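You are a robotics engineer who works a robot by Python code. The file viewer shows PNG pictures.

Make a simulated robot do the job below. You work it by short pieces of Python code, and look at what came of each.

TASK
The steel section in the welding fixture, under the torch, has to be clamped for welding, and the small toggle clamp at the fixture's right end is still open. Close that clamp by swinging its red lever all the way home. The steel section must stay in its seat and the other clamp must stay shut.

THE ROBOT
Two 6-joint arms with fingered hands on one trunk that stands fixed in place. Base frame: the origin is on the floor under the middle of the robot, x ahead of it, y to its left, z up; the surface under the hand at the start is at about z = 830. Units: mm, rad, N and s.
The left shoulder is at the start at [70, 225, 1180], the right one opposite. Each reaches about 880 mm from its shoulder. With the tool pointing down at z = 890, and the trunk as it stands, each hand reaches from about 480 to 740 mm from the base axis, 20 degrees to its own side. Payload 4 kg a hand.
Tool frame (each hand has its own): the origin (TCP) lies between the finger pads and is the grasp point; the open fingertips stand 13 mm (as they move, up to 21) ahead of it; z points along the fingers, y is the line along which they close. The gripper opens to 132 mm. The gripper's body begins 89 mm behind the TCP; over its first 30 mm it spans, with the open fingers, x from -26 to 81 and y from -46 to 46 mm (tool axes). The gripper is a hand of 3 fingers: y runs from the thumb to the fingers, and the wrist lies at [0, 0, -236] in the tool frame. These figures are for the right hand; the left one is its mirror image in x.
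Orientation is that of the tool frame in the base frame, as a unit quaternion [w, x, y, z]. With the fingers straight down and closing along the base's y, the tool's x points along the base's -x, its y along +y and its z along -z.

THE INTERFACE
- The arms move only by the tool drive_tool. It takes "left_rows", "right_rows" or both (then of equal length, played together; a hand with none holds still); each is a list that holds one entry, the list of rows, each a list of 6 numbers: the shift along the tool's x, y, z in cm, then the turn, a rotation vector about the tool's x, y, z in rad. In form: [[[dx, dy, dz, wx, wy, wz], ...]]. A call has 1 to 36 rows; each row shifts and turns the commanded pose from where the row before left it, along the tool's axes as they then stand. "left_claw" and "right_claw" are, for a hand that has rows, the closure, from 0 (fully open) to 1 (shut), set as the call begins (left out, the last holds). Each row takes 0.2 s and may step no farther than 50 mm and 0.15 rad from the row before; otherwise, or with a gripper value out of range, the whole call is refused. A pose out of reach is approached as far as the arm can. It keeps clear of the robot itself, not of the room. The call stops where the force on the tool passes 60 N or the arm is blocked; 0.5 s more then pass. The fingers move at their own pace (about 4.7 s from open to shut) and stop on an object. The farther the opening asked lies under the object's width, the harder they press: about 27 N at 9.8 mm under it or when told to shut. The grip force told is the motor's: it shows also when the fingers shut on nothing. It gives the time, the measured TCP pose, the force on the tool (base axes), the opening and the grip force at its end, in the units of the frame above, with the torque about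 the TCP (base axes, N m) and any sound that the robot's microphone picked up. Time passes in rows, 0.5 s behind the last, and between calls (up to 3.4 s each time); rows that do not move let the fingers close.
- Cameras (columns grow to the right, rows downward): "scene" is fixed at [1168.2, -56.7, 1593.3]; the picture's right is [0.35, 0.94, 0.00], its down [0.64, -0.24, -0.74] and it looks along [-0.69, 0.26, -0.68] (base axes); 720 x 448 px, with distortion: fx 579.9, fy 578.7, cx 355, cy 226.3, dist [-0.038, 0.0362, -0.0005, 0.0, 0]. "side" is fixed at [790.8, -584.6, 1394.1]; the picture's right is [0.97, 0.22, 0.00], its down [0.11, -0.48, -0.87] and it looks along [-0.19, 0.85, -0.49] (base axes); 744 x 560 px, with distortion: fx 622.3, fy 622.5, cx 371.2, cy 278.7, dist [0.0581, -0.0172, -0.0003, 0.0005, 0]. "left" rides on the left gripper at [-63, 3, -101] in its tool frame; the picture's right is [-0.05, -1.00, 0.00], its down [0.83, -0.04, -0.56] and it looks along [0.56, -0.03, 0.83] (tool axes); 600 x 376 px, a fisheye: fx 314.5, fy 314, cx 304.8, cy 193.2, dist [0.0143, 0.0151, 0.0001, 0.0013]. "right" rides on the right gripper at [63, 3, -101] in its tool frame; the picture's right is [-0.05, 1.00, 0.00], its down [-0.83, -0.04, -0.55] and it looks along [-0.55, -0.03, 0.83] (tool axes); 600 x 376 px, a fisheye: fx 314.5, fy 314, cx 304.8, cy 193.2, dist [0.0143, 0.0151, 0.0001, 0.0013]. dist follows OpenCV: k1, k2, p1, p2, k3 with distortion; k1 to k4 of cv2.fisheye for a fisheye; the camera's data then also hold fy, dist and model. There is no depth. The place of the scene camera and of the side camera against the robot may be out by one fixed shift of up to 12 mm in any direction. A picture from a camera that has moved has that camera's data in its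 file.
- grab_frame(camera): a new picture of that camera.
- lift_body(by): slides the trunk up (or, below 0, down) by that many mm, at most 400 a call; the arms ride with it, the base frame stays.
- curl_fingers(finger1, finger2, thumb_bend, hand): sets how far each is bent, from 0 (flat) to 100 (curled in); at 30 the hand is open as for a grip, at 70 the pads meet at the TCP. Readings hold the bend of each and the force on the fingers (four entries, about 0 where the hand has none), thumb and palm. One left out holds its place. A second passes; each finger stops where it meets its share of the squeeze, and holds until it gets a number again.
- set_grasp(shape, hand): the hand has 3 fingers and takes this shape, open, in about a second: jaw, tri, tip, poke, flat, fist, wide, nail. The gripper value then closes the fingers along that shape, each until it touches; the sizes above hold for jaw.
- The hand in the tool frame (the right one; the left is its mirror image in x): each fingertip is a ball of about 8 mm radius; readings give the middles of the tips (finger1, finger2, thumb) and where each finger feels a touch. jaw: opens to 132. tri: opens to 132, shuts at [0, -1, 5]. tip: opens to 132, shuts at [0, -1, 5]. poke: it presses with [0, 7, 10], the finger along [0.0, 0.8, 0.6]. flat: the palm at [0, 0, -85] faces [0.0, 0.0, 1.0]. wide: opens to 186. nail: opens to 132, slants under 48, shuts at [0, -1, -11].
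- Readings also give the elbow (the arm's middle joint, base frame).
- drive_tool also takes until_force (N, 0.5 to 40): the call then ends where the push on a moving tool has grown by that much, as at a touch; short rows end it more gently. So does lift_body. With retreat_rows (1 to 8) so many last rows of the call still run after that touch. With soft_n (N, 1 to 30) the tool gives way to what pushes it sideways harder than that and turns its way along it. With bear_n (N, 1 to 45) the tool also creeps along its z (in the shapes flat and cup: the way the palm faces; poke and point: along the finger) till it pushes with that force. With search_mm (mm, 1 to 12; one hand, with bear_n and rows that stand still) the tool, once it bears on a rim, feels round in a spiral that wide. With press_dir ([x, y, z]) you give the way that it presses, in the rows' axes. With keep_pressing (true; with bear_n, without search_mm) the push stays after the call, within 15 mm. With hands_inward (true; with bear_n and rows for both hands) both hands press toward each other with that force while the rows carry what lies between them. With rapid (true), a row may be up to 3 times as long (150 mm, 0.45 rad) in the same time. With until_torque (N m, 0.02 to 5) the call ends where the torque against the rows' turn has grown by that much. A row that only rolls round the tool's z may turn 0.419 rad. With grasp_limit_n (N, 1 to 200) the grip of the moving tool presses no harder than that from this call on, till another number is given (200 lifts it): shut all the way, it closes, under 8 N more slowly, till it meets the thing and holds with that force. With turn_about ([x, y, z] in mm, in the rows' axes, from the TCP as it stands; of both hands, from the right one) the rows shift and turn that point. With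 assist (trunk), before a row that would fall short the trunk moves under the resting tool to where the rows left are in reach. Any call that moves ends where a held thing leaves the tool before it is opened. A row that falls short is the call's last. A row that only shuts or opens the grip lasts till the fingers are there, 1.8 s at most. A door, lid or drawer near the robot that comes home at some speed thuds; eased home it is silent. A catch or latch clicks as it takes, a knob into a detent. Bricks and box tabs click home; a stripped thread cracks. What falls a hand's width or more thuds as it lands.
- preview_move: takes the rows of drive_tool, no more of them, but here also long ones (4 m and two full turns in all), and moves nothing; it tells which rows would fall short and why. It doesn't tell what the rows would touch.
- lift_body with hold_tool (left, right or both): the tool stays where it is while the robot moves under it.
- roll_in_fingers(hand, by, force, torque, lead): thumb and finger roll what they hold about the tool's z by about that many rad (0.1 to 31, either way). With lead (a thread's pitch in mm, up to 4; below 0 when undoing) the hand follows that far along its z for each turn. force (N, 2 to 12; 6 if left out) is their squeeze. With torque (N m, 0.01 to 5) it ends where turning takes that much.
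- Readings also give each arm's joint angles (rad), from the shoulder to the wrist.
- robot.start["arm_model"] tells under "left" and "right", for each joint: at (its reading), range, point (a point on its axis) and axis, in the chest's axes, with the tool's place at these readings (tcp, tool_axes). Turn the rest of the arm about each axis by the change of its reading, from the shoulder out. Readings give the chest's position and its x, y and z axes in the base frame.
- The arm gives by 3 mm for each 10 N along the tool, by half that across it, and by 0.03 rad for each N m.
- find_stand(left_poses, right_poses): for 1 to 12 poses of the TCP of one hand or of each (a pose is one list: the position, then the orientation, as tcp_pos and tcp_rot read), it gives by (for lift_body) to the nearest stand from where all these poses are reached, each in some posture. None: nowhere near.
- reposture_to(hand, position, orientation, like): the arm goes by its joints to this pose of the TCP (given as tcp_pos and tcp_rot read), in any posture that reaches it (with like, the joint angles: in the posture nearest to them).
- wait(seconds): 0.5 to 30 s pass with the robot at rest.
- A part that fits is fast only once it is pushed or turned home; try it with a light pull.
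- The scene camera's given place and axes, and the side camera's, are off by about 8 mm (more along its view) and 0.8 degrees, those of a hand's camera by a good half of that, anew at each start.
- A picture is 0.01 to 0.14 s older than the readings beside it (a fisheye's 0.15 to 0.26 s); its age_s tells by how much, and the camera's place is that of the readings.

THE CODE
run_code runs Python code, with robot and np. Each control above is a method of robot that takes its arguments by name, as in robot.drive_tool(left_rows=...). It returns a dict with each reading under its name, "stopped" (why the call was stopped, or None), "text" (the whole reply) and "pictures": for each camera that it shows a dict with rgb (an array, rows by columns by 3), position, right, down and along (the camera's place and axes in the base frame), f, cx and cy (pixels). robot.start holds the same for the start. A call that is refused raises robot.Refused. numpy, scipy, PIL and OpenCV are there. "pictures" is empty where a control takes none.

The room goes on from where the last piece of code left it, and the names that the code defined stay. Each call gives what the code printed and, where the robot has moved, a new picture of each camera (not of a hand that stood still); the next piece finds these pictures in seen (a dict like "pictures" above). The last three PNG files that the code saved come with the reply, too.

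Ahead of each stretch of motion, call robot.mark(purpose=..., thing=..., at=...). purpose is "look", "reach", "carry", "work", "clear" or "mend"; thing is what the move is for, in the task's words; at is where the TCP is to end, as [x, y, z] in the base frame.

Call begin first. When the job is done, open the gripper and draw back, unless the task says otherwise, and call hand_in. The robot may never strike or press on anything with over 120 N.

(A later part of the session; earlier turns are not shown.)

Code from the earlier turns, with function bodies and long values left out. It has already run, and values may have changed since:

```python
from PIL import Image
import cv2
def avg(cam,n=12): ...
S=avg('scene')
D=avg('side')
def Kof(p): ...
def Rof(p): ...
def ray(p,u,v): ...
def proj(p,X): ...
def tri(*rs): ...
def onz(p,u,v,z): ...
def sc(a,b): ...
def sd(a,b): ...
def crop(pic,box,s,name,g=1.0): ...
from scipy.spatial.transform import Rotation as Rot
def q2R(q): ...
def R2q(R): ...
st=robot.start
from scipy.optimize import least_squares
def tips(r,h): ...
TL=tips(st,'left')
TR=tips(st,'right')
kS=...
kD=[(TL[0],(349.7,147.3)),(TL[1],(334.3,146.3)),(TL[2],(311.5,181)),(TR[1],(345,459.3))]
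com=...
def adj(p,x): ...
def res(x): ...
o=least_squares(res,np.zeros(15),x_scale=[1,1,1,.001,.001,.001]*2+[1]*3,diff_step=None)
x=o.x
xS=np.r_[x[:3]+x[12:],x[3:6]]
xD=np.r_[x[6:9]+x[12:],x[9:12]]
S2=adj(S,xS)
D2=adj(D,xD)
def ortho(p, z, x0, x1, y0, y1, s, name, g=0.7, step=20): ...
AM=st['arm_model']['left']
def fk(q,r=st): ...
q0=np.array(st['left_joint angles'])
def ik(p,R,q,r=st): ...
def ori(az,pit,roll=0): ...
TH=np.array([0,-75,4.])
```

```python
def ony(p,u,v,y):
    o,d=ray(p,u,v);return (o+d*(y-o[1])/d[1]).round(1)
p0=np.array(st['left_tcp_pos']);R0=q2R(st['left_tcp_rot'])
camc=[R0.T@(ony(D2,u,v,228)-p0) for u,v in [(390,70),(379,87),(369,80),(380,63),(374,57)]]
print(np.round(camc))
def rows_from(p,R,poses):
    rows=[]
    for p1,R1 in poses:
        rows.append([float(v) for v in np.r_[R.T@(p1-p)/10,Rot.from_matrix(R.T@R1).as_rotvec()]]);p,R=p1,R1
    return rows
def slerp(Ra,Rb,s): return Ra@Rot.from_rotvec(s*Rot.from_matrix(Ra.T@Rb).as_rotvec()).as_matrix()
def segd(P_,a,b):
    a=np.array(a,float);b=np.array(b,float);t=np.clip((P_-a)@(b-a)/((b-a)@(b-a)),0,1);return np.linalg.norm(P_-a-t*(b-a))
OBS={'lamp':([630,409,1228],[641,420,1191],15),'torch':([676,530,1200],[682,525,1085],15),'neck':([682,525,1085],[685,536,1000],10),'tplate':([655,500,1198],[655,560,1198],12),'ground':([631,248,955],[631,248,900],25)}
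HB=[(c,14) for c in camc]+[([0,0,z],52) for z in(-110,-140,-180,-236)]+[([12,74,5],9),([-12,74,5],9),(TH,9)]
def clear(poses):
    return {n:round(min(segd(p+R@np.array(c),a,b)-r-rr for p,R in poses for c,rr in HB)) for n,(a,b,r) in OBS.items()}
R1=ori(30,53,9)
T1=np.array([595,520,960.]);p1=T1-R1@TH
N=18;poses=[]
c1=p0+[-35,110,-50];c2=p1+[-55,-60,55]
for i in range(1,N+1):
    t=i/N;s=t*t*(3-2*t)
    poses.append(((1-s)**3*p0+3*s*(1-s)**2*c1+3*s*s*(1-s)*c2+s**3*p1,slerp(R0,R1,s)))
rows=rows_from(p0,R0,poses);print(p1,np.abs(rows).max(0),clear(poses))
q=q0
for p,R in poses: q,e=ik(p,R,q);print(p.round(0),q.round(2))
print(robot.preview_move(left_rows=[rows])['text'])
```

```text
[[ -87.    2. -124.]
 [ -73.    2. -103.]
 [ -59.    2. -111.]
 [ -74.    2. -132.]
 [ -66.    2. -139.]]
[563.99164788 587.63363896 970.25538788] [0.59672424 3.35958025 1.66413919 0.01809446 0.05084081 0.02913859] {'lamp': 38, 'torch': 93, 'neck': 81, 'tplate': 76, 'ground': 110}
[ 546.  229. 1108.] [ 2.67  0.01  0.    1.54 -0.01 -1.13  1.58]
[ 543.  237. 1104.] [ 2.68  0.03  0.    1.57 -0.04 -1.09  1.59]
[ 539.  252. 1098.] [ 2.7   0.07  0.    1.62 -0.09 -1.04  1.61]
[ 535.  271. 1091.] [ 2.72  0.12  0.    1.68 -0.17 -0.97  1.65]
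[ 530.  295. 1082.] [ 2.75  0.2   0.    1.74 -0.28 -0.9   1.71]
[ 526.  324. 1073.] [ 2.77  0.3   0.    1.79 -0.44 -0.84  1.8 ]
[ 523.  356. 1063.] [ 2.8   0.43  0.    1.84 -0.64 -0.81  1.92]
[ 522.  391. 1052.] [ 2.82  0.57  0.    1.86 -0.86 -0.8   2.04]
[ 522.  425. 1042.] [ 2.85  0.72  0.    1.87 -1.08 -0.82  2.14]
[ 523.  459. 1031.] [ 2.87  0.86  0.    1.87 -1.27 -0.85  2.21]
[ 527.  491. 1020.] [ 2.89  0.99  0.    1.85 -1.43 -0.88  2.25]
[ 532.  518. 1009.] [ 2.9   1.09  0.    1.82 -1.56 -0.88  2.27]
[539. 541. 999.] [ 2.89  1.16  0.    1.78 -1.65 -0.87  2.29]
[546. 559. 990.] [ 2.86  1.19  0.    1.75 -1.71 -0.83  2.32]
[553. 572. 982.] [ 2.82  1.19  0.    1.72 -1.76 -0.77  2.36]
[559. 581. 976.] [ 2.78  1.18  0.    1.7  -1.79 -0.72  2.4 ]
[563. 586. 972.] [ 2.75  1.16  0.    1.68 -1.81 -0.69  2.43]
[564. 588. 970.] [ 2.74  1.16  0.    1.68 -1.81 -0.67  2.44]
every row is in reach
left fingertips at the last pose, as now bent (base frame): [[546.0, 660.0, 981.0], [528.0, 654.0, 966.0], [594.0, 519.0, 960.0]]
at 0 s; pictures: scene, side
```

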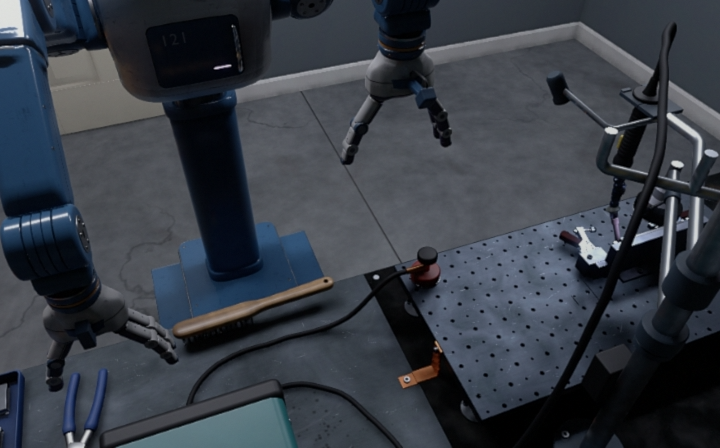

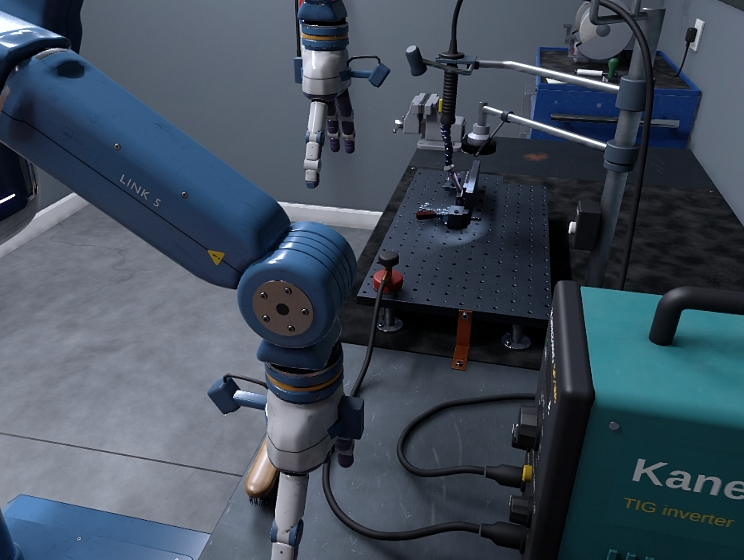

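```python
T1=np.array([603,520,950.]);p1=T1-R1@TH
N=18;poses=[]
c1=p0+[-22,100,-80];c2=p1+[-35,-65,30]
for i in range(1,N+1):
    t=i/N;s=t*t*(3-2*t)
    poses.append(((1-s)**3*p0+3*s*(1-s)**2*c1+3*s*s*(1-s)*c2+s**3*p1,slerp(R0,R1,s)))
rows=rows_from(p0,R0,poses);cl=clear(poses);print(cl)
pv=robot.preview_move(left_rows=[rows])['text'];print(pv)
if min(cl.values())>32 and pv.startswith('every row'):
    robot.mark(purpose='reach',thing='red lever of the open toggle clamp',at=[float(v) for v in p1])
    r1=robot.drive_tool(left_rows=[rows]);print(r1['text']);print(tips(r1,'left'))
    L1=avg('left',8);crop(L1,(300,0,600,260),4,'a.png',.7)
```

```text
{'lamp': 36, 'torch': 78, 'neck': 78, 'tplate': 72, 'ground': 85}
every row is in reach
left fingertips at the last pose, as now bent (base frame): [[554.0, 660.0, 971.0], [536.0, 654.0, 956.0], [601.0, 520.0, 950.0]]
clock: 4.1
left_tcp_pos: [573.0, 587.6, 958.4]
left_tcp_rot: [0.295, -0.172, 0.934, 0.107]
left_contact_force: [-0.1, -0.4, 0.2]
left_moment: [0.01, 0.03, 0.03]
left_grip_width: 131.8
left_gripper_force: 0.0
left_shape: jaw
left_bend: [30.0, 30.0, 30.0]
left_finger forces: [0.0, 0.1, 0.0, 0.0, 0.0, 0.1]
left_fingertips: [[-11.9, 73.4, 5.3], [12.0, 74.0, 5.1], [0.3, -74.2, 3.7]]
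left_joint angles: [2.817, 1.265, 0.0, 1.717, -1.901, -0.752, 2.429]
left_elbow: [130.1, 532.1, 1264.5]
right_tcp_pos: [659.3, -225.6, 939.4]
right_tcp_rot: [-0.002, 0.0, 1.0, 0.001]
right_contact_force: [-0.7, -0.5, 1.1]
right_moment: [0.0, 0.0, 0.02]
right_grip_width: 131.9
right_gripper_force: 0.0
right_shape: jaw
right_bend: [30.0, 30.0, 30.0]
right_finger forces: [0.0, 0.0, 0.1, 0.1, 0.0, 0.0]
right_fingertips: [[12.4, 74.0, 4.5], [-11.7, 74.1, 4.8], [-0.1, -75.7, 4.0]]
right_joint angles: [2.164, 0.0, 0.0, 1.166, 0.0, -0.983, -1.571]
right_elbow: [357.9, -225.7, 1330.7]
left joints allow a turn about the tool's z of: [5.411, -0.524]
trunk travel left (down, up): [-713.0, 127.0]
chest position: [22.9, 0.4, 1180.8]
chest axes: [[0.9998, 0.0, -0.0192], [0.0, 1.0, 0.0], [0.0192, 0.0, 0.9998]]
[[556.64507054 659.64627824 968.35540426]
 [537.98330611 653.96919875 954.53081324]
 [603.18448642 520.5239153  947.95415678]]
at 4 s; pictures: scene, left, side, a.png
```

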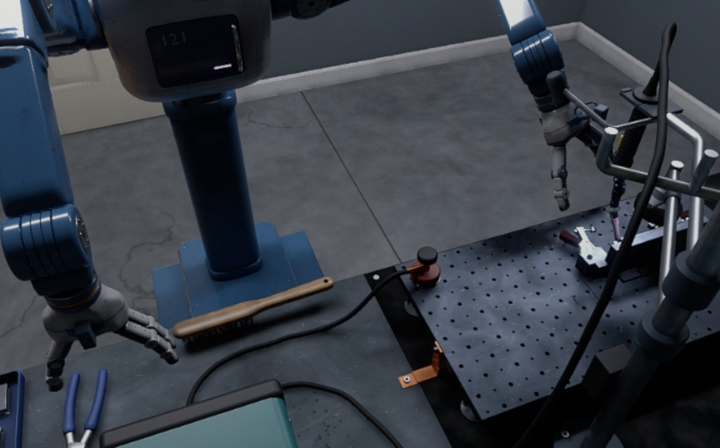

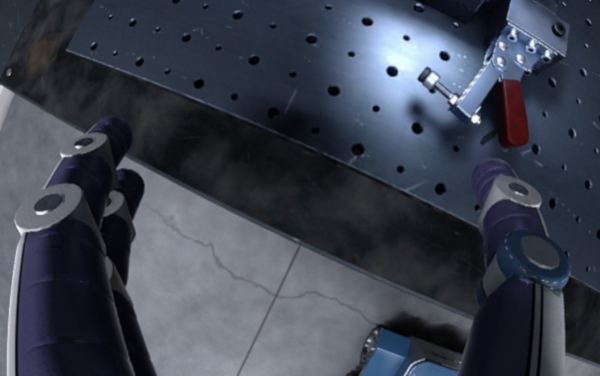

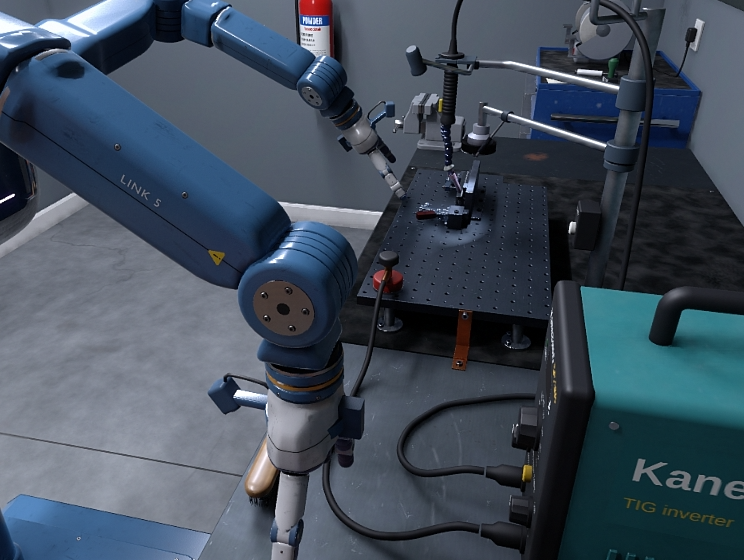

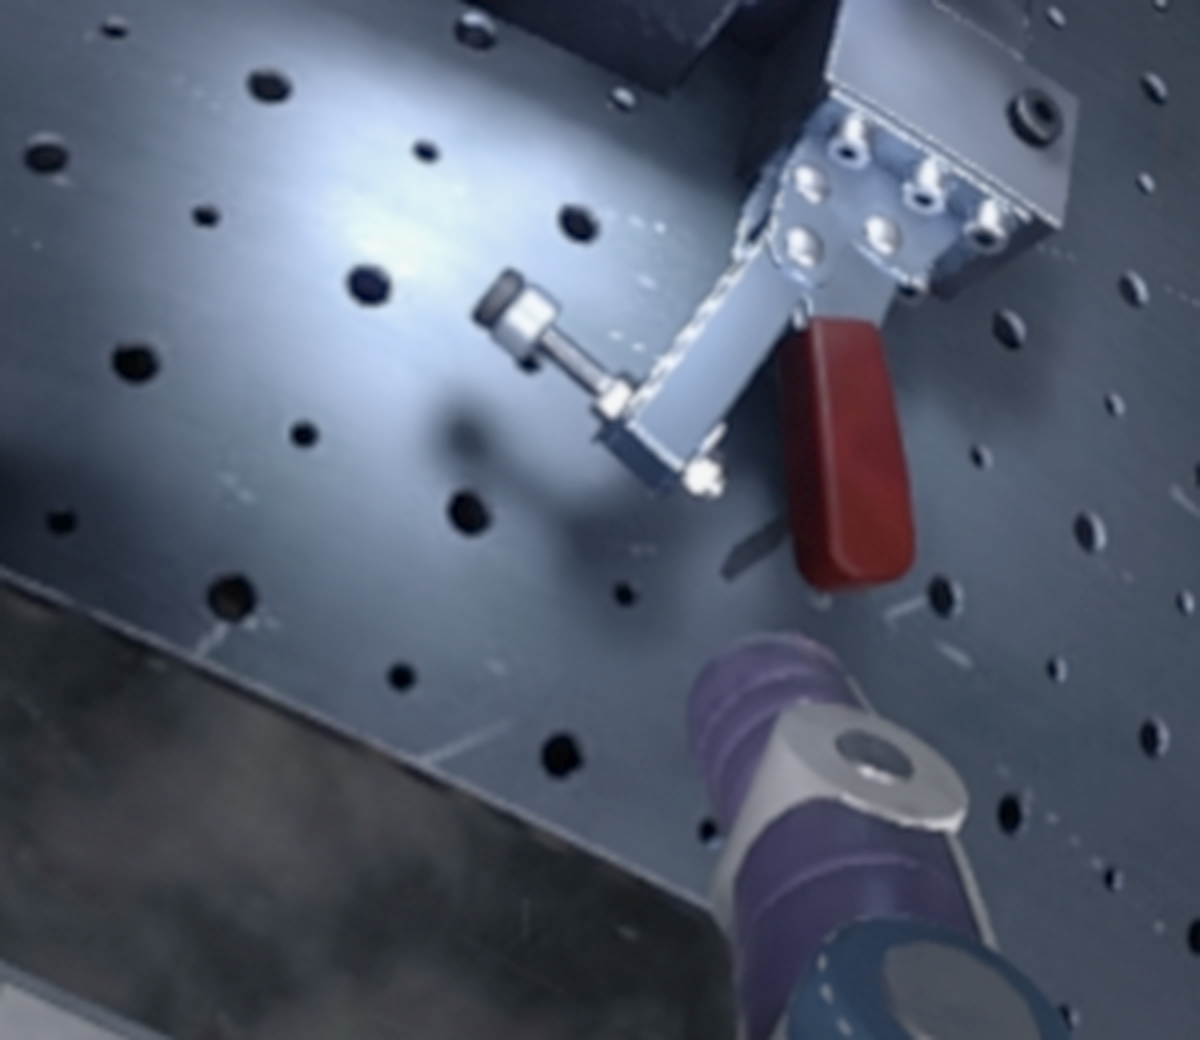

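```python
S1=avg('scene',8);D1=avg('side',8)
T=tips(r1,'left')
print(proj(L1,T),proj(adj(S1,xS),T),proj(adj(D1,xD),T),L1['position'])
def cropm(p,box,s,name,X,g=.7):
    crop(p,box,s,name,g);im=np.array(Image.open(name))
    for u,v in proj(p,X): cv2.drawMarker(im,(int((u+.5-box[0])*s),int((v+.5-box[1])*s)),(0,255,0),0,10)
    Image.fromarray(im).save(name);return im
a=cropm(adj(S1,xS),(540,175,620,275),9,'b.png',T);b=cropm(adj(D1,xD),(380,150,470,250),9,'b.png',T)
Image.fromarray(np.hstack([a,b])).save('b.png')
ortho(L1,919,590,730,460,600,7,'a.png',step=10)
cropm(L1,(0,0,600,376),2,'c.png',T);
```

```text
[[124.50188767 145.76146169]
 [135.37982974 194.48133232]
 [474.34932533 188.81960914]] [[617.64865839 162.26615377]
 [606.2509422  163.21109832]
 [564.79185145 204.65784289]] [[393.81682921 157.87568811]
 [384.52131419 164.41448726]
 [403.07170028 193.19670975]] [ 568.8  575.8 1075.8]
at 4 s; pictures: b.png, a.png, c.png
```

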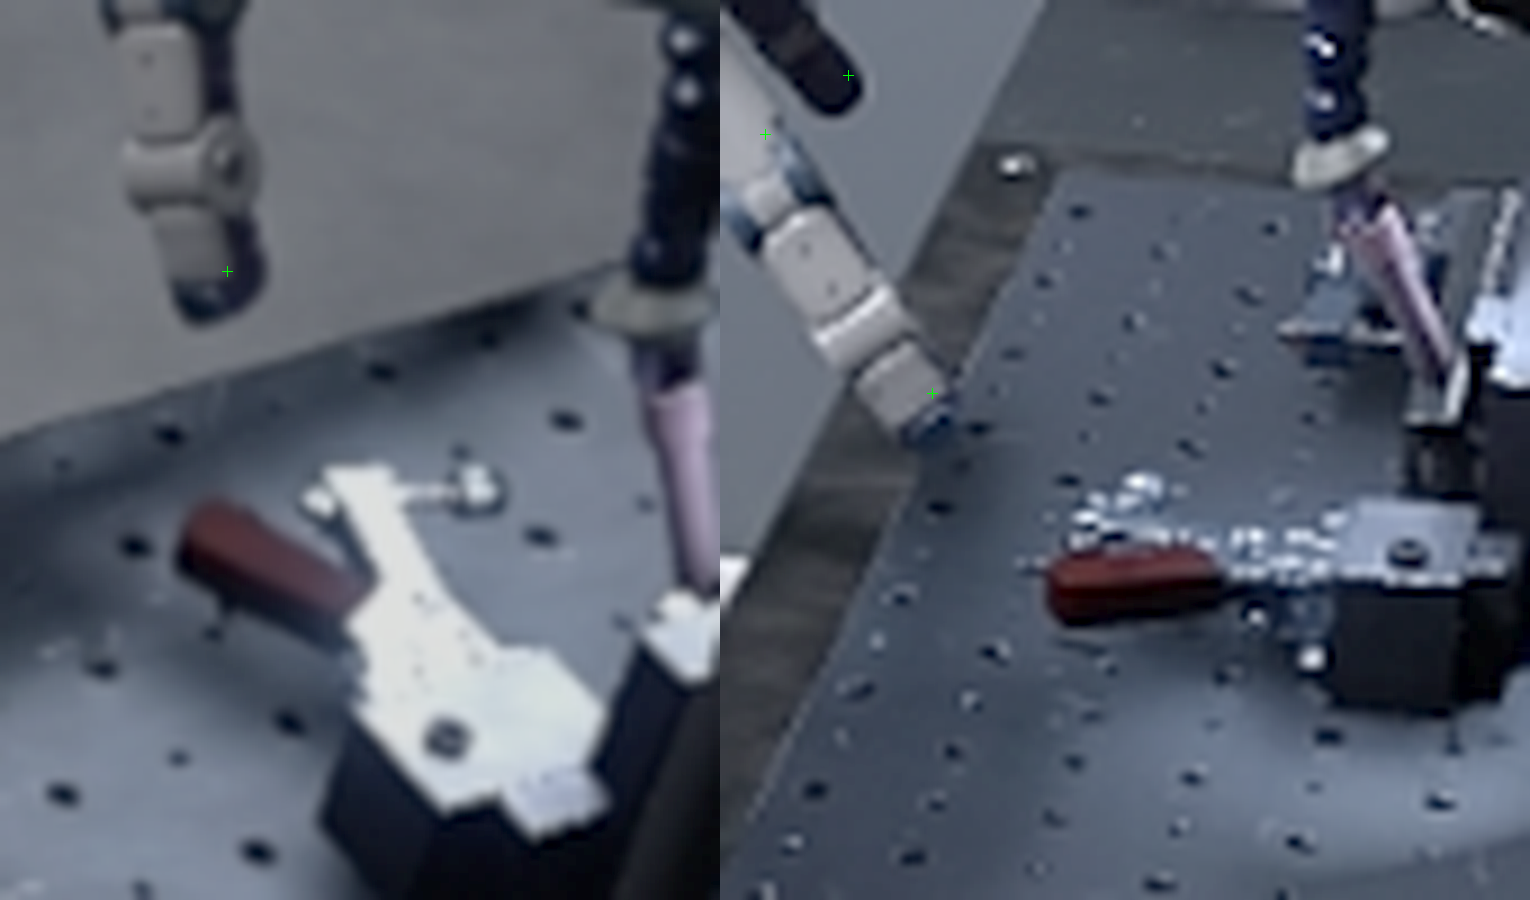

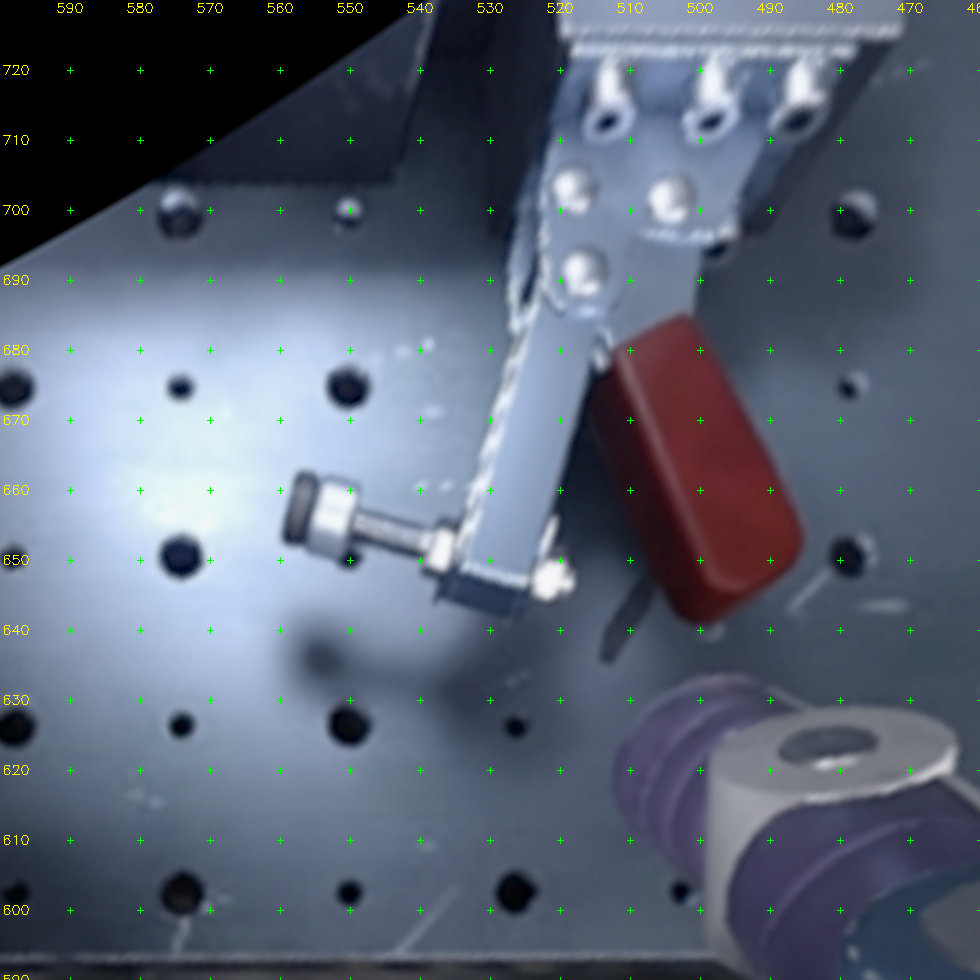

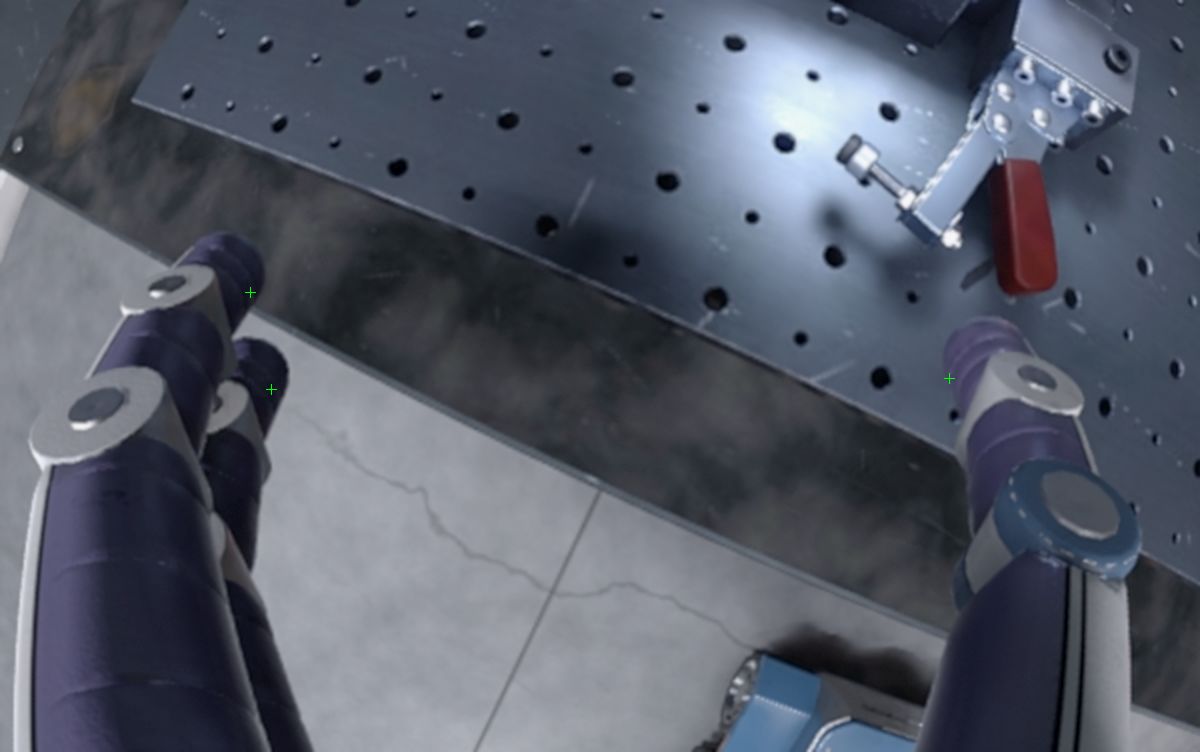

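```python
from scipy import ndimage as ndi
def blobs(p,s1,s2,th):
    g=np.log(p['rgb'].astype(float).mean(2)+8)
    d=ndi.gaussian_filter(g,s2)-ndi.gaussian_filter(g,s1)
    m=(d==ndi.maximum_filter(d,int(2*s2+1)))&(d>th);out=[]
    for v,u in zip(*np.nonzero(m)):
        if 2<u<d.shape[1]-3 and 2<v<d.shape[0]-3:
            out.append((u+.5*(d[v,u-1]-d[v,u+1])/(d[v,u-1]-2*d[v,u]+d[v,u+1]),v+.5*(d[v-1,u]-d[v+1,u])/(d[v-1,u]-2*d[v,u]+d[v+1,u])))
    return np.array(out)
def assign(p,B,z,x0,y0,sp,ok):
    X=np.array([onz(p,u,v,z)[:2] for u,v in B]);G=(X-[x0,y0])/sp
    for rad in (3,5,8,12,20):
        I=G.round();e=np.abs(G-I).max(1);m=(e<(.22 if rad<8 else .12))&(np.abs(I).max(1)<=rad)&np.array([ok(*i) for i in I])
        H,_=cv2.findHomography(X[m],I[m],cv2.RANSAC,.1);G=cv2.perspectiveTransform(X[None],H)[0]
    I=G.round();m=(np.abs(G-I).max(1)<.09)&np.array([ok(*i) for i in I]);return I[m],B[m]
gS=assign(S2,blobs(S2,1,3,.12),915,610,561,24.6,lambda i,j:0<=i<=10 and -13<=j<=2 and not(i>=3 and j>-4))
gD=assign(D2,blobs(D2,.8,2.5,.08),915,603,583,24.2,lambda i,j:0<=i<=10 and -13<=j<=8 and not(3<=i<=6 and j>-4))
gL=assign(L1,blobs(L1,2,6,.15),919,602.5,574,24,lambda i,j:0<=i<=3 and -2<=j<=8 and not(i>=2 and j<0))
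print([len(g[0]) for g in (gS,gD,gL)])
Rt1=q2R(r1['left_tcp_rot'])
def adjL(p,x,Rt): return adj(p,np.r_[Rt@x[:3],Rt@x[3:]])
def c9(a,b,o): return (o[0]+(a+.5)/9-.5,o[1]+(b+.5)/9-.5)
kS2=kS+[(T[2],c9(219,268,(540,175)))]
kD2=kD+[(T[2],c9(920-720,405,(380,150))),(T[0],c9(830-720,82,(380,150)))]
kL=[(T[0],(112.5,136)),(T[1],(127,185.5)),(T[2],(492,178.5))]
def l4(a,b): return (300+(a+.5)/4-.5,(b+.5)/4-.5)
com3={'bolt':(sc(357,580),sd(532,729),l4(1040,110)),'spindle':(c9(480,487,(540,175)),c9(1143-720,488,(380,150)),l4(525,318)),'block corner':(c9(358,712,(540,175)),c9(1330-720,580,(380,150)),l4(1060,222))}
def cams(x):
    return adj(S,np.r_[x[:3]+x[12:15],x[3:6]]),adj(D,np.r_[x[6:9]+x[12:15],x[9:12]]),adjL(L1,x[15:21],Rt1)
def res2(x,spfix=None):
    cs=cams(x);gx,gy,gz,sp,th=x[21:26];r=[]
    for p,k,w in zip(cs,(kS2,kD2,kL),(.8,.8,1.2)):
        for X,uv in k:r+=list((proj(p,X)[0]-uv)/w)
    for n,uvs in enumerate(com3.values()):
        for p,uv,w in zip(cs,uvs,(.7,.7,1.5)): r+=list((proj(p,x[26+3*n:29+3*n])[0]-uv)/w)
    for p,(I,B),w in zip(cs,(gS,gD,gL),(.5,.5,.8)):
        X=np.c_[gx+sp*(I[:,0]-th*I[:,1]),gy+sp*(I[:,1]+th*I[:,0]),np.full(len(I),gz)]
        r+=list(((proj(p,X)-B)/w).ravel())
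    return np.r_[r,x[:3]/6,x[6:9]/6,x[12:15]/6,x[3:6]/.01,x[9:12]/.01,x[15:18]/5,x[18:21]/.007]
x0=np.r_[x,np.zeros(6),602,572,902,25,0,708,498,930,644,558,914,695,485,930]
o=least_squares(res2,x0,x_scale='jac',loss='soft_l1');xb=o.x
np.set_printoptions(suppress=True,linewidth=160)
print(xb.round(3));print(o.fun[:50].round(1),np.sqrt(np.mean(o.fun**2)))
S3,D3,L3=cams(xb);xS=np.r_[xb[:3]+xb[12:15],xb[3:6]];xD=np.r_[xb[6:9]+xb[12:15],xb[9:12]];xL=xb[15:21]
for n,(u,v) in com.items(): print(n,tri(ray(S3,*u),ray(D3,*v)))
```

```text
[109, 52, 30]
[ -0.612   2.994   6.885  -0.011  -0.016   0.015  15.989 -32.166   0.633  -0.001   0.005   0.013   9.094  -3.815  10.062   1.898  -6.475  -3.479  -0.005
  -0.004  -0.007 603.284 566.98  916.137  24.621   0.016 713.733 491.055 949.525 649.555 548.184 932.204 700.818 482.6   945.642]
[ -0.8   5.2   0.    4.6   0.4   2.6  -1.9  -0.   -2.1   1.2  -0.2  -0.4   0.1   5.1   1.5  -1.5   2.6  -1.8   3.4  -5.5  -0.5 -26.3   2.6  -4.4   4.4  -1.9
   2.4   1.5  -1.    0.3 -26.5   3.5  -0.4   0.1   2.9 -14.3  -0.4   0.8  -2.    0.4   3.5 -12.   -0.4   0.2  -0.9   0.1   4.7 -14.8  -0.5   0.4] 2.299891473686059
lever end (array([630.2, 510.3, 908.1]), [4.8, 4.8])
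bolt (array([705.6, 505.4, 926.6]), [6.2, 6.2])
torch ring (array([ 682.7,  540.8, 1001.4]), [5.3, 5.3])
spindle head (array([639. , 565.9, 910.1]), [5.5, 5.5])
lamp top (array([ 629.7,  408. , 1233.8]), [2.2, 2.2])
lamp bottom (array([ 640.4,  420.4, 1196.2]), [3.2, 3.2])
torch top (array([ 676.8,  528.1, 1205.3]), [3.6, 3.6])
ground knob (array([626.1, 253.8, 946.2]), [6.2, 6.2])
plate corner (array([881.6, 221.1, 885.5]), [8.1, 8.1])
strap bolt (array([755.8, 170.9, 817.9]), [8.9, 8.9])
at 4 s; pictures: none, as the robot has not moved
```

```python
gD0=gD;best=None
for k in (1,2,3):
    gD=(gD0[0]+[0,k],gD0[1]);o=least_squares(res2,x0,x_scale='jac',loss='soft_l1');print(k,o.cost)
    if best is None or o.cost<best[0].cost: best=(o,gD)
o,gD=best;xb=o.x
print(xb.round(3));print(o.fun[:50].round(1),np.sqrt(np.mean(o.fun**2)))
S3,D3,L3=cams(xb);xS=np.r_[xb[:3]+xb[12:15],xb[3:6]];xD=np.r_[xb[6:9]+xb[12:15],xb[9:12]];xL=xb[15:21]
for n,(u,v) in com.items(): print(n,tri(ray(S3,*u),ray(D3,*v)))
zc=xb[31]
ortho(L3,zc+5,600,730,460,590,7,'a.png',step=10);ortho(S3,zc+5,600,730,460,590,7,'b.png',step=10);
```

```text
1 106.9931553639578
2 44.60496221431841
3 112.06570451577842
[  3.343  -5.524   7.356  -0.012  -0.016   0.003  -0.438   0.944  -1.269   0.002  -0.01    0.      2.728  -3.671   4.142   8.718   1.426   7.592   0.002
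   0.005   0.004 599.609 574.865 900.535  24.996   0.003 711.367 496.597 935.094 647.209 555.567 918.215 697.77  488.217 931.072]
[-0.3  0.7  0.3  0.3  1.1 -1.  -0.6 -0.3 -0.5  0.9  0.3  1.1  0.1  0.1 -0.7  0.8 -0.4  0.1  0.3 -1.6 -0.4 -0.5 -0.3 -0.4  0.6  0.4  1.  -2.4 -0.8  1.  -0.2
  0.4  0.3  0.  -0.1  0.   0.1  0.1 -1.  -0.  -0.6  0.2 -0.1 -1.2 -0.4 -0.1  1.  -0.4 -0.3  0.2] 0.5016673384029172
lever end (array([638.8, 500.9, 916.9]), [0.4, 0.4])
bolt (array([711.5, 496.4, 934.5]), [0.1, 0.1])
torch ring (array([ 687.8,  534.1, 1005.3]), [0.1, 0.1])
spindle head (array([647.6, 556.3, 918.2]), [0.3, 0.3])
lamp top (array([ 629.5,  407.8, 1229.7]), [0.5, 0.5])
lamp bottom (array([ 641. ,  419.3, 1193.3]), [0.2, 0.2])
torch top (array([ 677. ,  528.6, 1201.4]), [0.3, 0.3])
ground knob (array([632.8, 247.7, 956.3]), [0.7, 0.7])
plate corner (array([880.6, 213.9, 899.6]), [1.5, 1.5])
strap bolt (array([759.6, 164.5, 836.3]), [0.8, 0.8])
at 4 s; pictures: a.png, b.png
```

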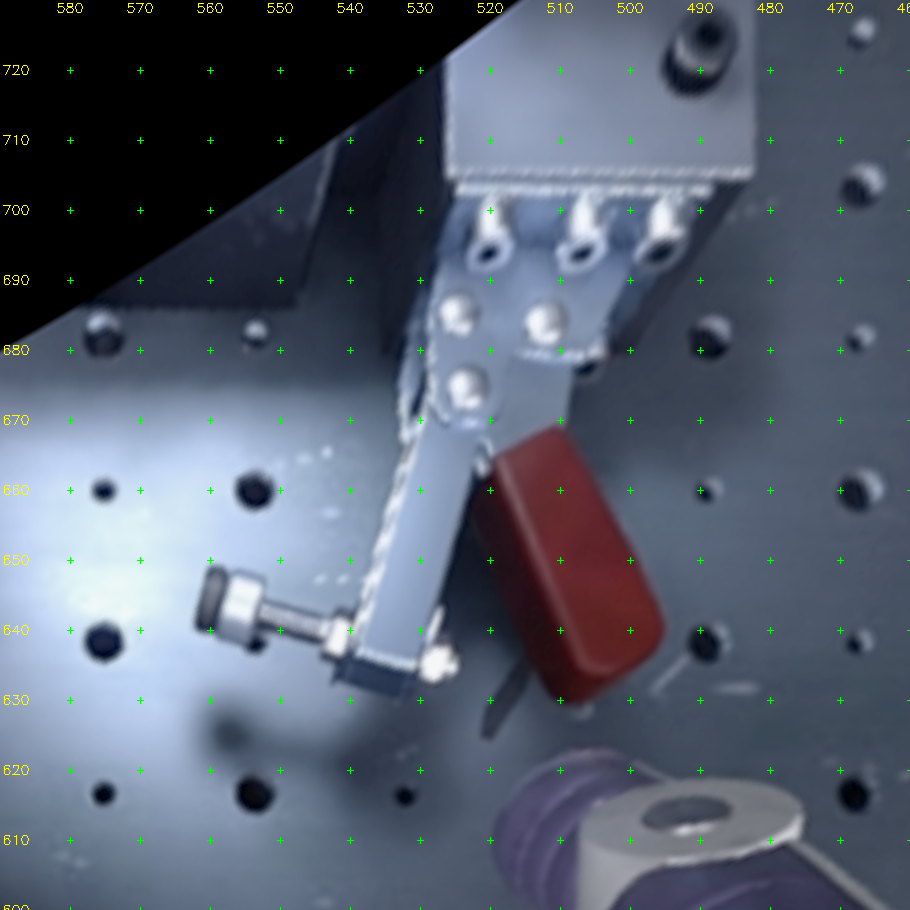

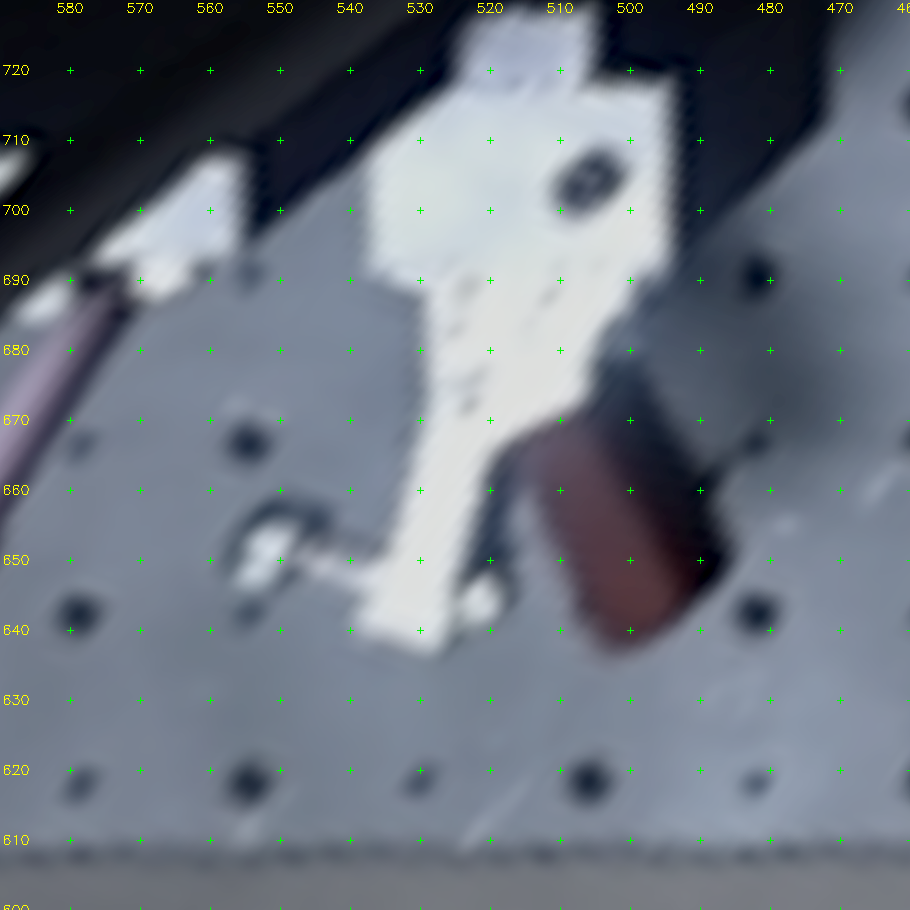

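```python
TH=np.array([0.3,-74.2,3.7])
def cur(r): return np.array(r['left_tcp_pos']),q2R(r['left_tcp_rot'])
def brief(r):
    print(r['stopped']);print('\n'.join(l for l in r['text'].split('\n') if not l.startswith(('right_','chest','trunk'))));print('thumb',tips(r,'left')[2].round(1))
def look(r,box=(600,740,440,590)):
    global Lc,Sc,Dc
    Lc=adjL(avg('left',6),xL,q2R(r['left_tcp_rot']));Sc=adj(avg('scene',6),xS);Dc=adj(avg('side',6),xD)
    ortho(Lc,923.2,*box,7,'a.png',step=10)
    T=tips(r,'left');a=cropm(Sc,(550,190,640,285),9,'b.png',T);b=cropm(Dc,(400,150,490,245),9,'b.png',T)
    Image.fromarray(np.hstack([a,b])).save('b.png')
p,R=cur(r1);Ta=tips(r1,'left')[2];T2=np.array([629.5,516,918.5])
poses=[(p+(T2-Ta)*s,R) for s in np.linspace(0,1,10)[1:]]
print(clear(poses))
robot.mark(purpose='reach',thing='red lever of the open toggle clamp',at=[float(v) for v in poses[-1][0]])
r2=robot.drive_tool(left_rows=[rows_from(p,R,poses)],until_force=5);brief(r2);look(r2)
```

```text
{'lamp': 134, 'torch': 63, 'neck': 68, 'tplate': 94, 'ground': 233}
None
clock: 6.4
left_tcp_pos: [599.4, 583.1, 929.9]
left_tcp_rot: [0.297, -0.172, 0.933, 0.107]
left_contact_force: [0.1, -0.2, 0.6]
left_moment: [0.02, 0.02, 0.04]
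left_grip_width: 131.8
left_gripper_force: 0.0
left_shape: jaw
left_bend: [30.0, 30.0, 30.0]
left_finger forces: [0.0, 0.1, 0.0, 0.0, 0.0, 0.0]
left_fingertips: [[-11.9, 73.4, 5.3], [12.0, 74.0, 5.1], [0.3, -74.2, 3.7]]
left_joint angles: [2.552, 1.031, 0.0, 1.628, -1.833, -0.503, 2.601]
left_elbow: [185.8, 502.8, 1300.0]
left joints allow a turn about the tool's z of: [5.585, -0.349]
thumb [629.6 516.  919.5]
at 6 s; pictures: scene, left, side, a.png, b.png
```

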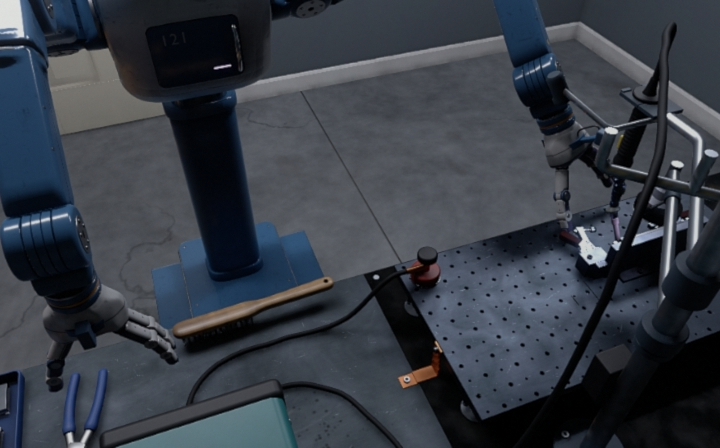

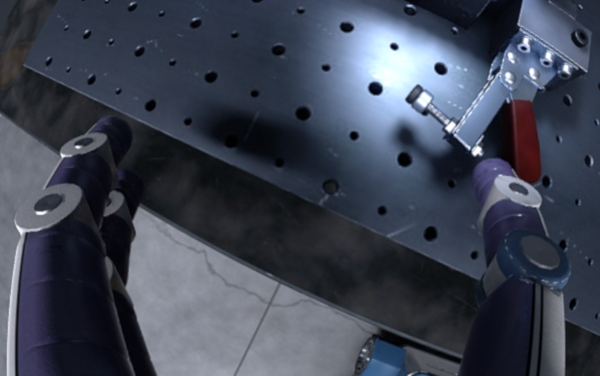

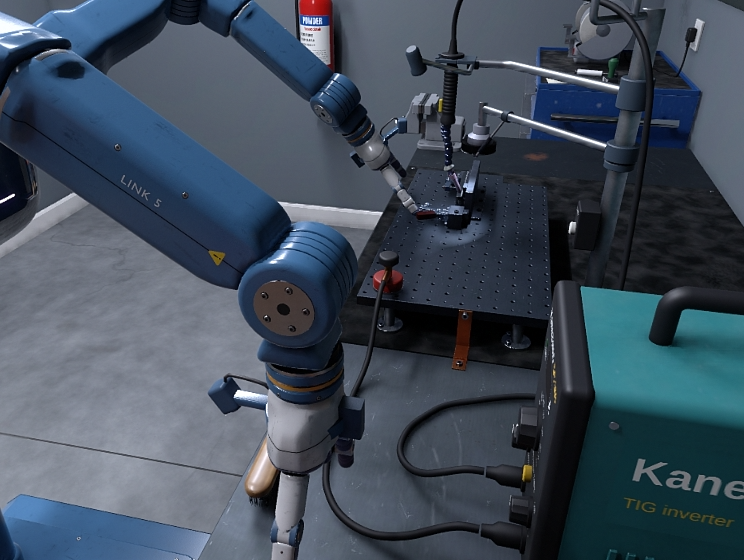

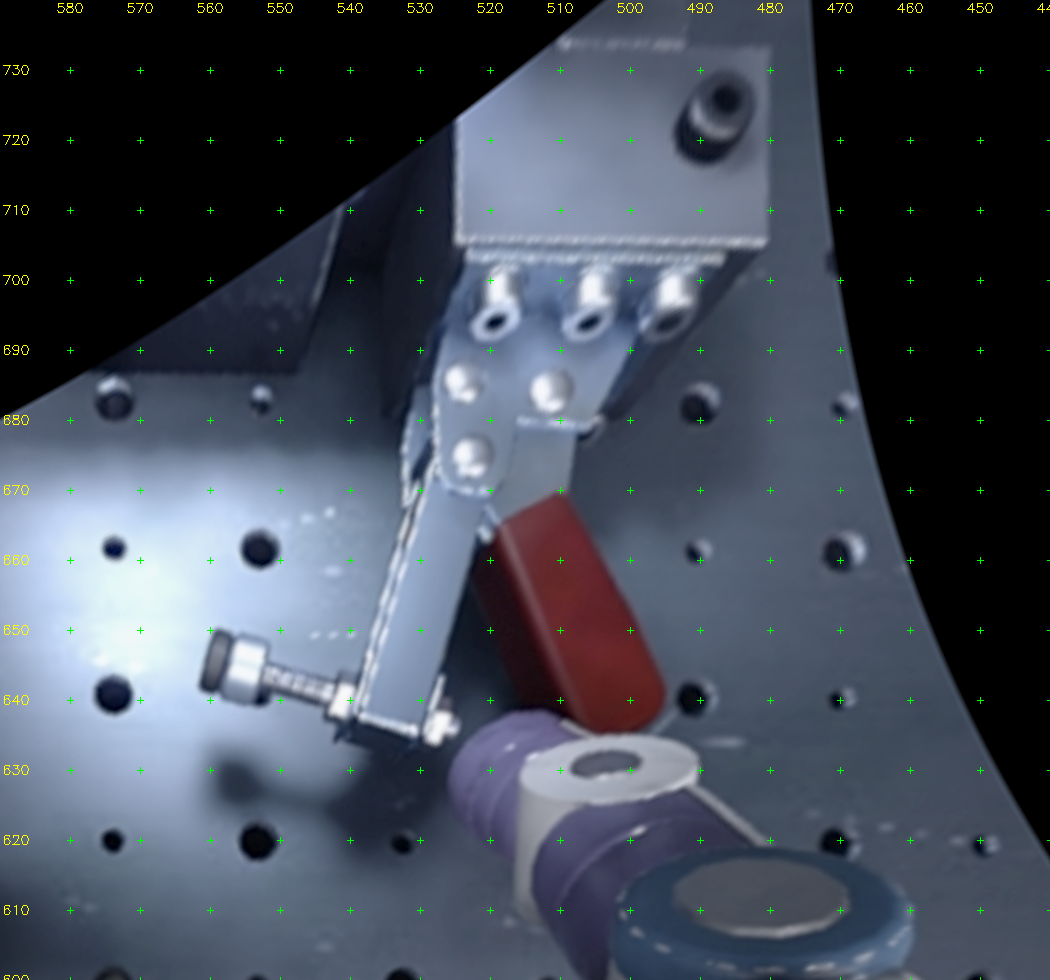

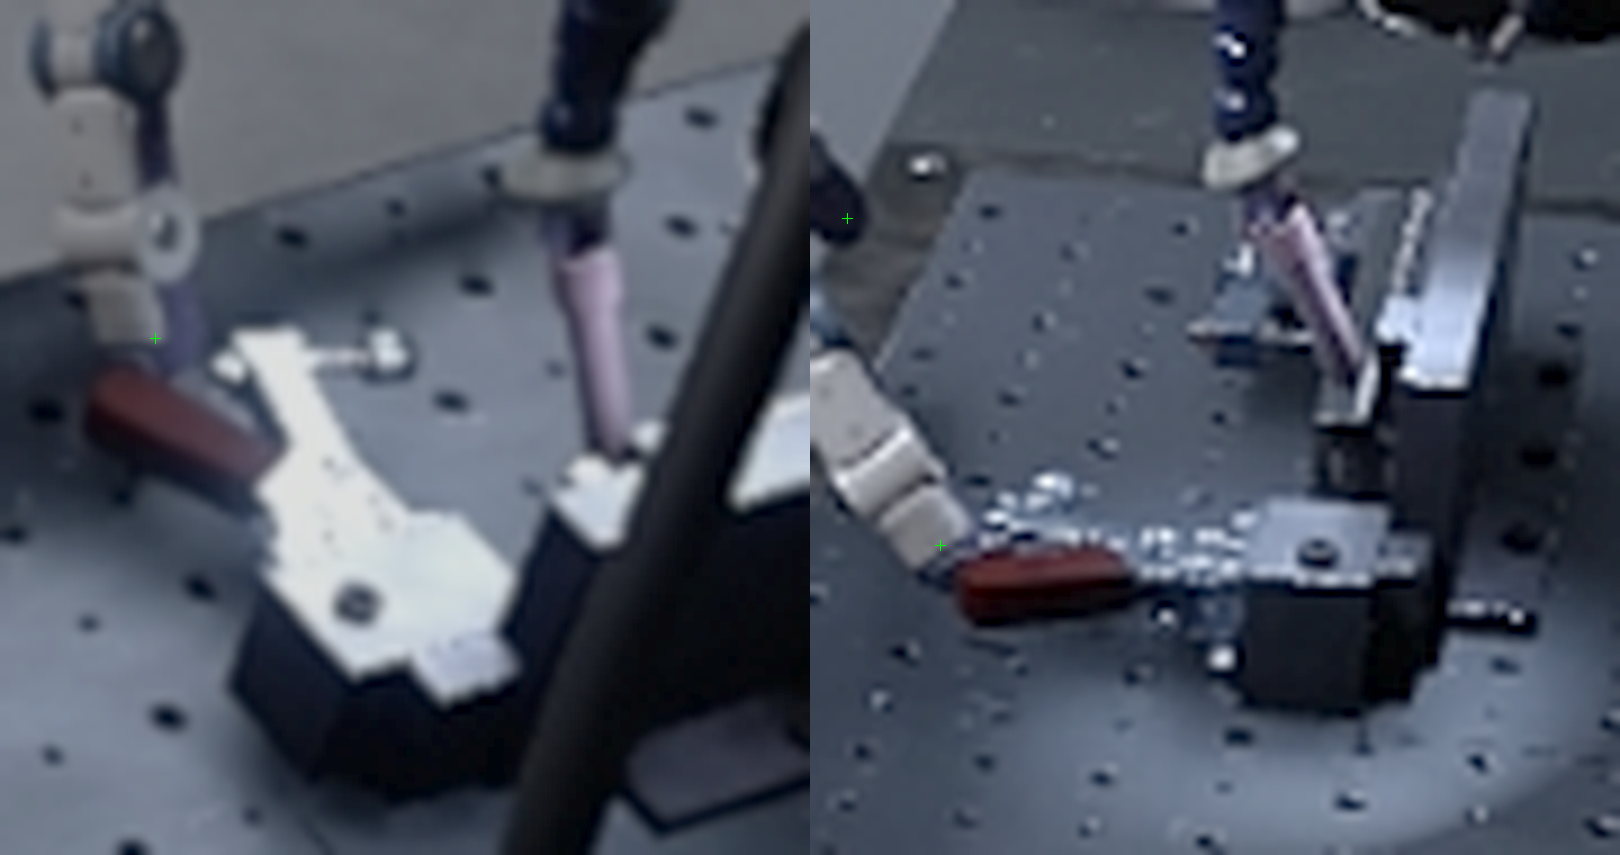

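```python
for r in (st,r1,r2):
    a,b,_=fk(np.array(r['left_joint angles']),r);p,R=cur(r);print((p-a).round(1),Rot.from_matrix(R@b.T).as_rotvec().round(3))
dp=p-a;dR=R@b.T;q2=np.array(r2['left_joint angles'])
C=np.array([684,512.])
def ball(th,u,n,z=917.5):
    a=np.radians(205+th);d=np.array([np.cos(a),np.sin(a)]);nn=np.array([d[1],-d[0]])
    return np.r_[C+u*d+n*nn,z]
print(ball(0,47.5,26.5),ball(65,39,25.5),ball(75,39,25.5))
for o_ in [(30,53,9),(30,54,5),(32,55,4),(35,56,3),(28,54,6)]:
    Re=ori(*o_)
    for th in (45,75):
        pe=ball(th,39,25.5)-Re@TH;q,e=ik(pe-dp,dR.T@Re,q2,r2);print(o_,th,q.round(2),clear([(pe,Re)]),(pe+Re@[12,74,5]).round(0))
```

```text
[21.3  0.5 -9.1] [-0.002  0.017  0.002]
[ 18.   -1.  -11.7] [-0.001  0.02   0.   ]
[ 17.9  -0.7 -13.5] [-0.001  0.019 -0.002]
[629.75099618 515.94278892 917.5       ] [658.5 473.  917.5] [665.65968123 469.1644691  917.5       ]
(30, 53, 9) 45 [ 2.48  0.89  0.    1.65 -1.86 -0.45  2.79] {'lamp': 109, 'torch': 37, 'neck': 42, 'tplate': 99, 'ground': 202} [581. 617. 923.]
(30, 53, 9) 75 [ 2.41  0.78  0.    1.61 -1.8  -0.39  2.83] {'lamp': 89, 'torch': 17, 'neck': 22, 'tplate': 95, 'ground': 189} [600. 603. 923.]
(30, 54, 5) 45 [ 2.48  0.9   0.    1.65 -1.83 -0.45  2.82] {'lamp': 110, 'torch': 43, 'neck': 47, 'tplate': 103, 'ground': 202} [574. 614. 917.]
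(30, 54, 5) 75 [ 2.41  0.79  0.    1.61 -1.76 -0.4   2.87] {'lamp': 90, 'torch': 22, 'neck': 26, 'tplate': 98, 'ground': 189} [593. 599. 917.]
(32, 55, 4) 45 [ 2.47  0.88  0.    1.65 -1.8  -0.47  2.86] {'lamp': 106, 'torch': 45, 'neck': 49, 'tplate': 104, 'ground': 202} [568. 610. 916.]
(32, 55, 4) 75 [ 2.41  0.77  0.    1.61 -1.72 -0.42  2.89] {'lamp': 86, 'torch': 23, 'neck': 28, 'tplate': 99, 'ground': 188} [587. 595. 916.]
(35, 56, 3) 45 [ 2.47  0.86  0.    1.66 -1.77 -0.5   2.92] {'lamp': 102, 'torch': 47, 'neck': 52, 'tplate': 106, 'ground': 202} [559. 604. 914.]
(35, 56, 3) 75 [ 2.41  0.75  0.    1.62 -1.69 -0.45  2.94] {'lamp': 81, 'torch': 26, 'neck': 30, 'tplate': 100, 'ground': 184} [578. 589. 914.]
(28, 54, 6) 45 [ 2.47  0.9   0.    1.63 -1.79 -0.43  2.73] {'lamp': 111, 'torch': 39, 'neck': 44, 'tplate': 101, 'ground': 202} [580. 617. 919.]
(28, 54, 6) 75 [ 2.41  0.79  0.    1.59 -1.72 -0.38  2.77] {'lamp': 90, 'torch': 18, 'neck': 23, 'tplate': 97, 'ground': 189} [599. 602. 919.]
at 6 s; pictures: none, as the robot has not moved
```

```python
p,R=cur(r2);Re=ori(31,54,5)
poses=[]
for th in np.linspace(0,45,11)[1:]:
    k=min(1,th/22);Ri=slerp(R,Re,th/45)
    poses.append((ball(th,47.5-8.5*k,26.5-k,919.5-2*min(1,th/9))-Ri@TH,Ri))
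rows=rows_from(p,R,poses);pv=robot.preview_move(left_rows=[rows])['text'];print(pv)
if pv.startswith('every row'):
    robot.mark(purpose='work',thing='red lever of the open toggle clamp',at=[float(v) for v in poses[-1][0]])
    r3=robot.drive_tool(left_rows=[rows],until_force=12);brief(r3);look(r3);print(ball(45,39,25.5))
```

```text
every row is in reach
left fingertips at the last pose, as now bent (base frame): [[587.0, 620.0, 932.0], [569.0, 612.0, 918.0], [645.0, 483.0, 919.0]]
None
clock: 9.4
left_tcp_pos: [610.0, 549.7, 926.9]
left_tcp_rot: [0.293, -0.213, 0.927, 0.095]
left_contact_force: [0.0, 0.1, -0.1]
left_moment: [-0.01, 0.0, 0.02]
left_grip_width: 130.9
left_gripper_force: 0.1
left_shape: jaw
left_bend: [30.0, 30.0, 31.0]
left_finger forces: [0.0, 0.0, 0.0, 0.0, 0.1, 0.1]
left_fingertips: [[-11.9, 73.4, 5.3], [12.0, 74.0, 5.1], [0.3, -74.2, 3.7]]
left_joint angles: [2.491, 0.904, 0.0, 1.667, -1.847, -0.475, 2.845]
left_elbow: [214.1, 479.2, 1320.4]
left joints allow a turn about the tool's z of: [5.76, -0.175]
thumb [645.1 484.6 919.9]
[646.69905258 484.07350144 917.5       ]
at 9 s; pictures: scene, left, side, a.png, b.png
```

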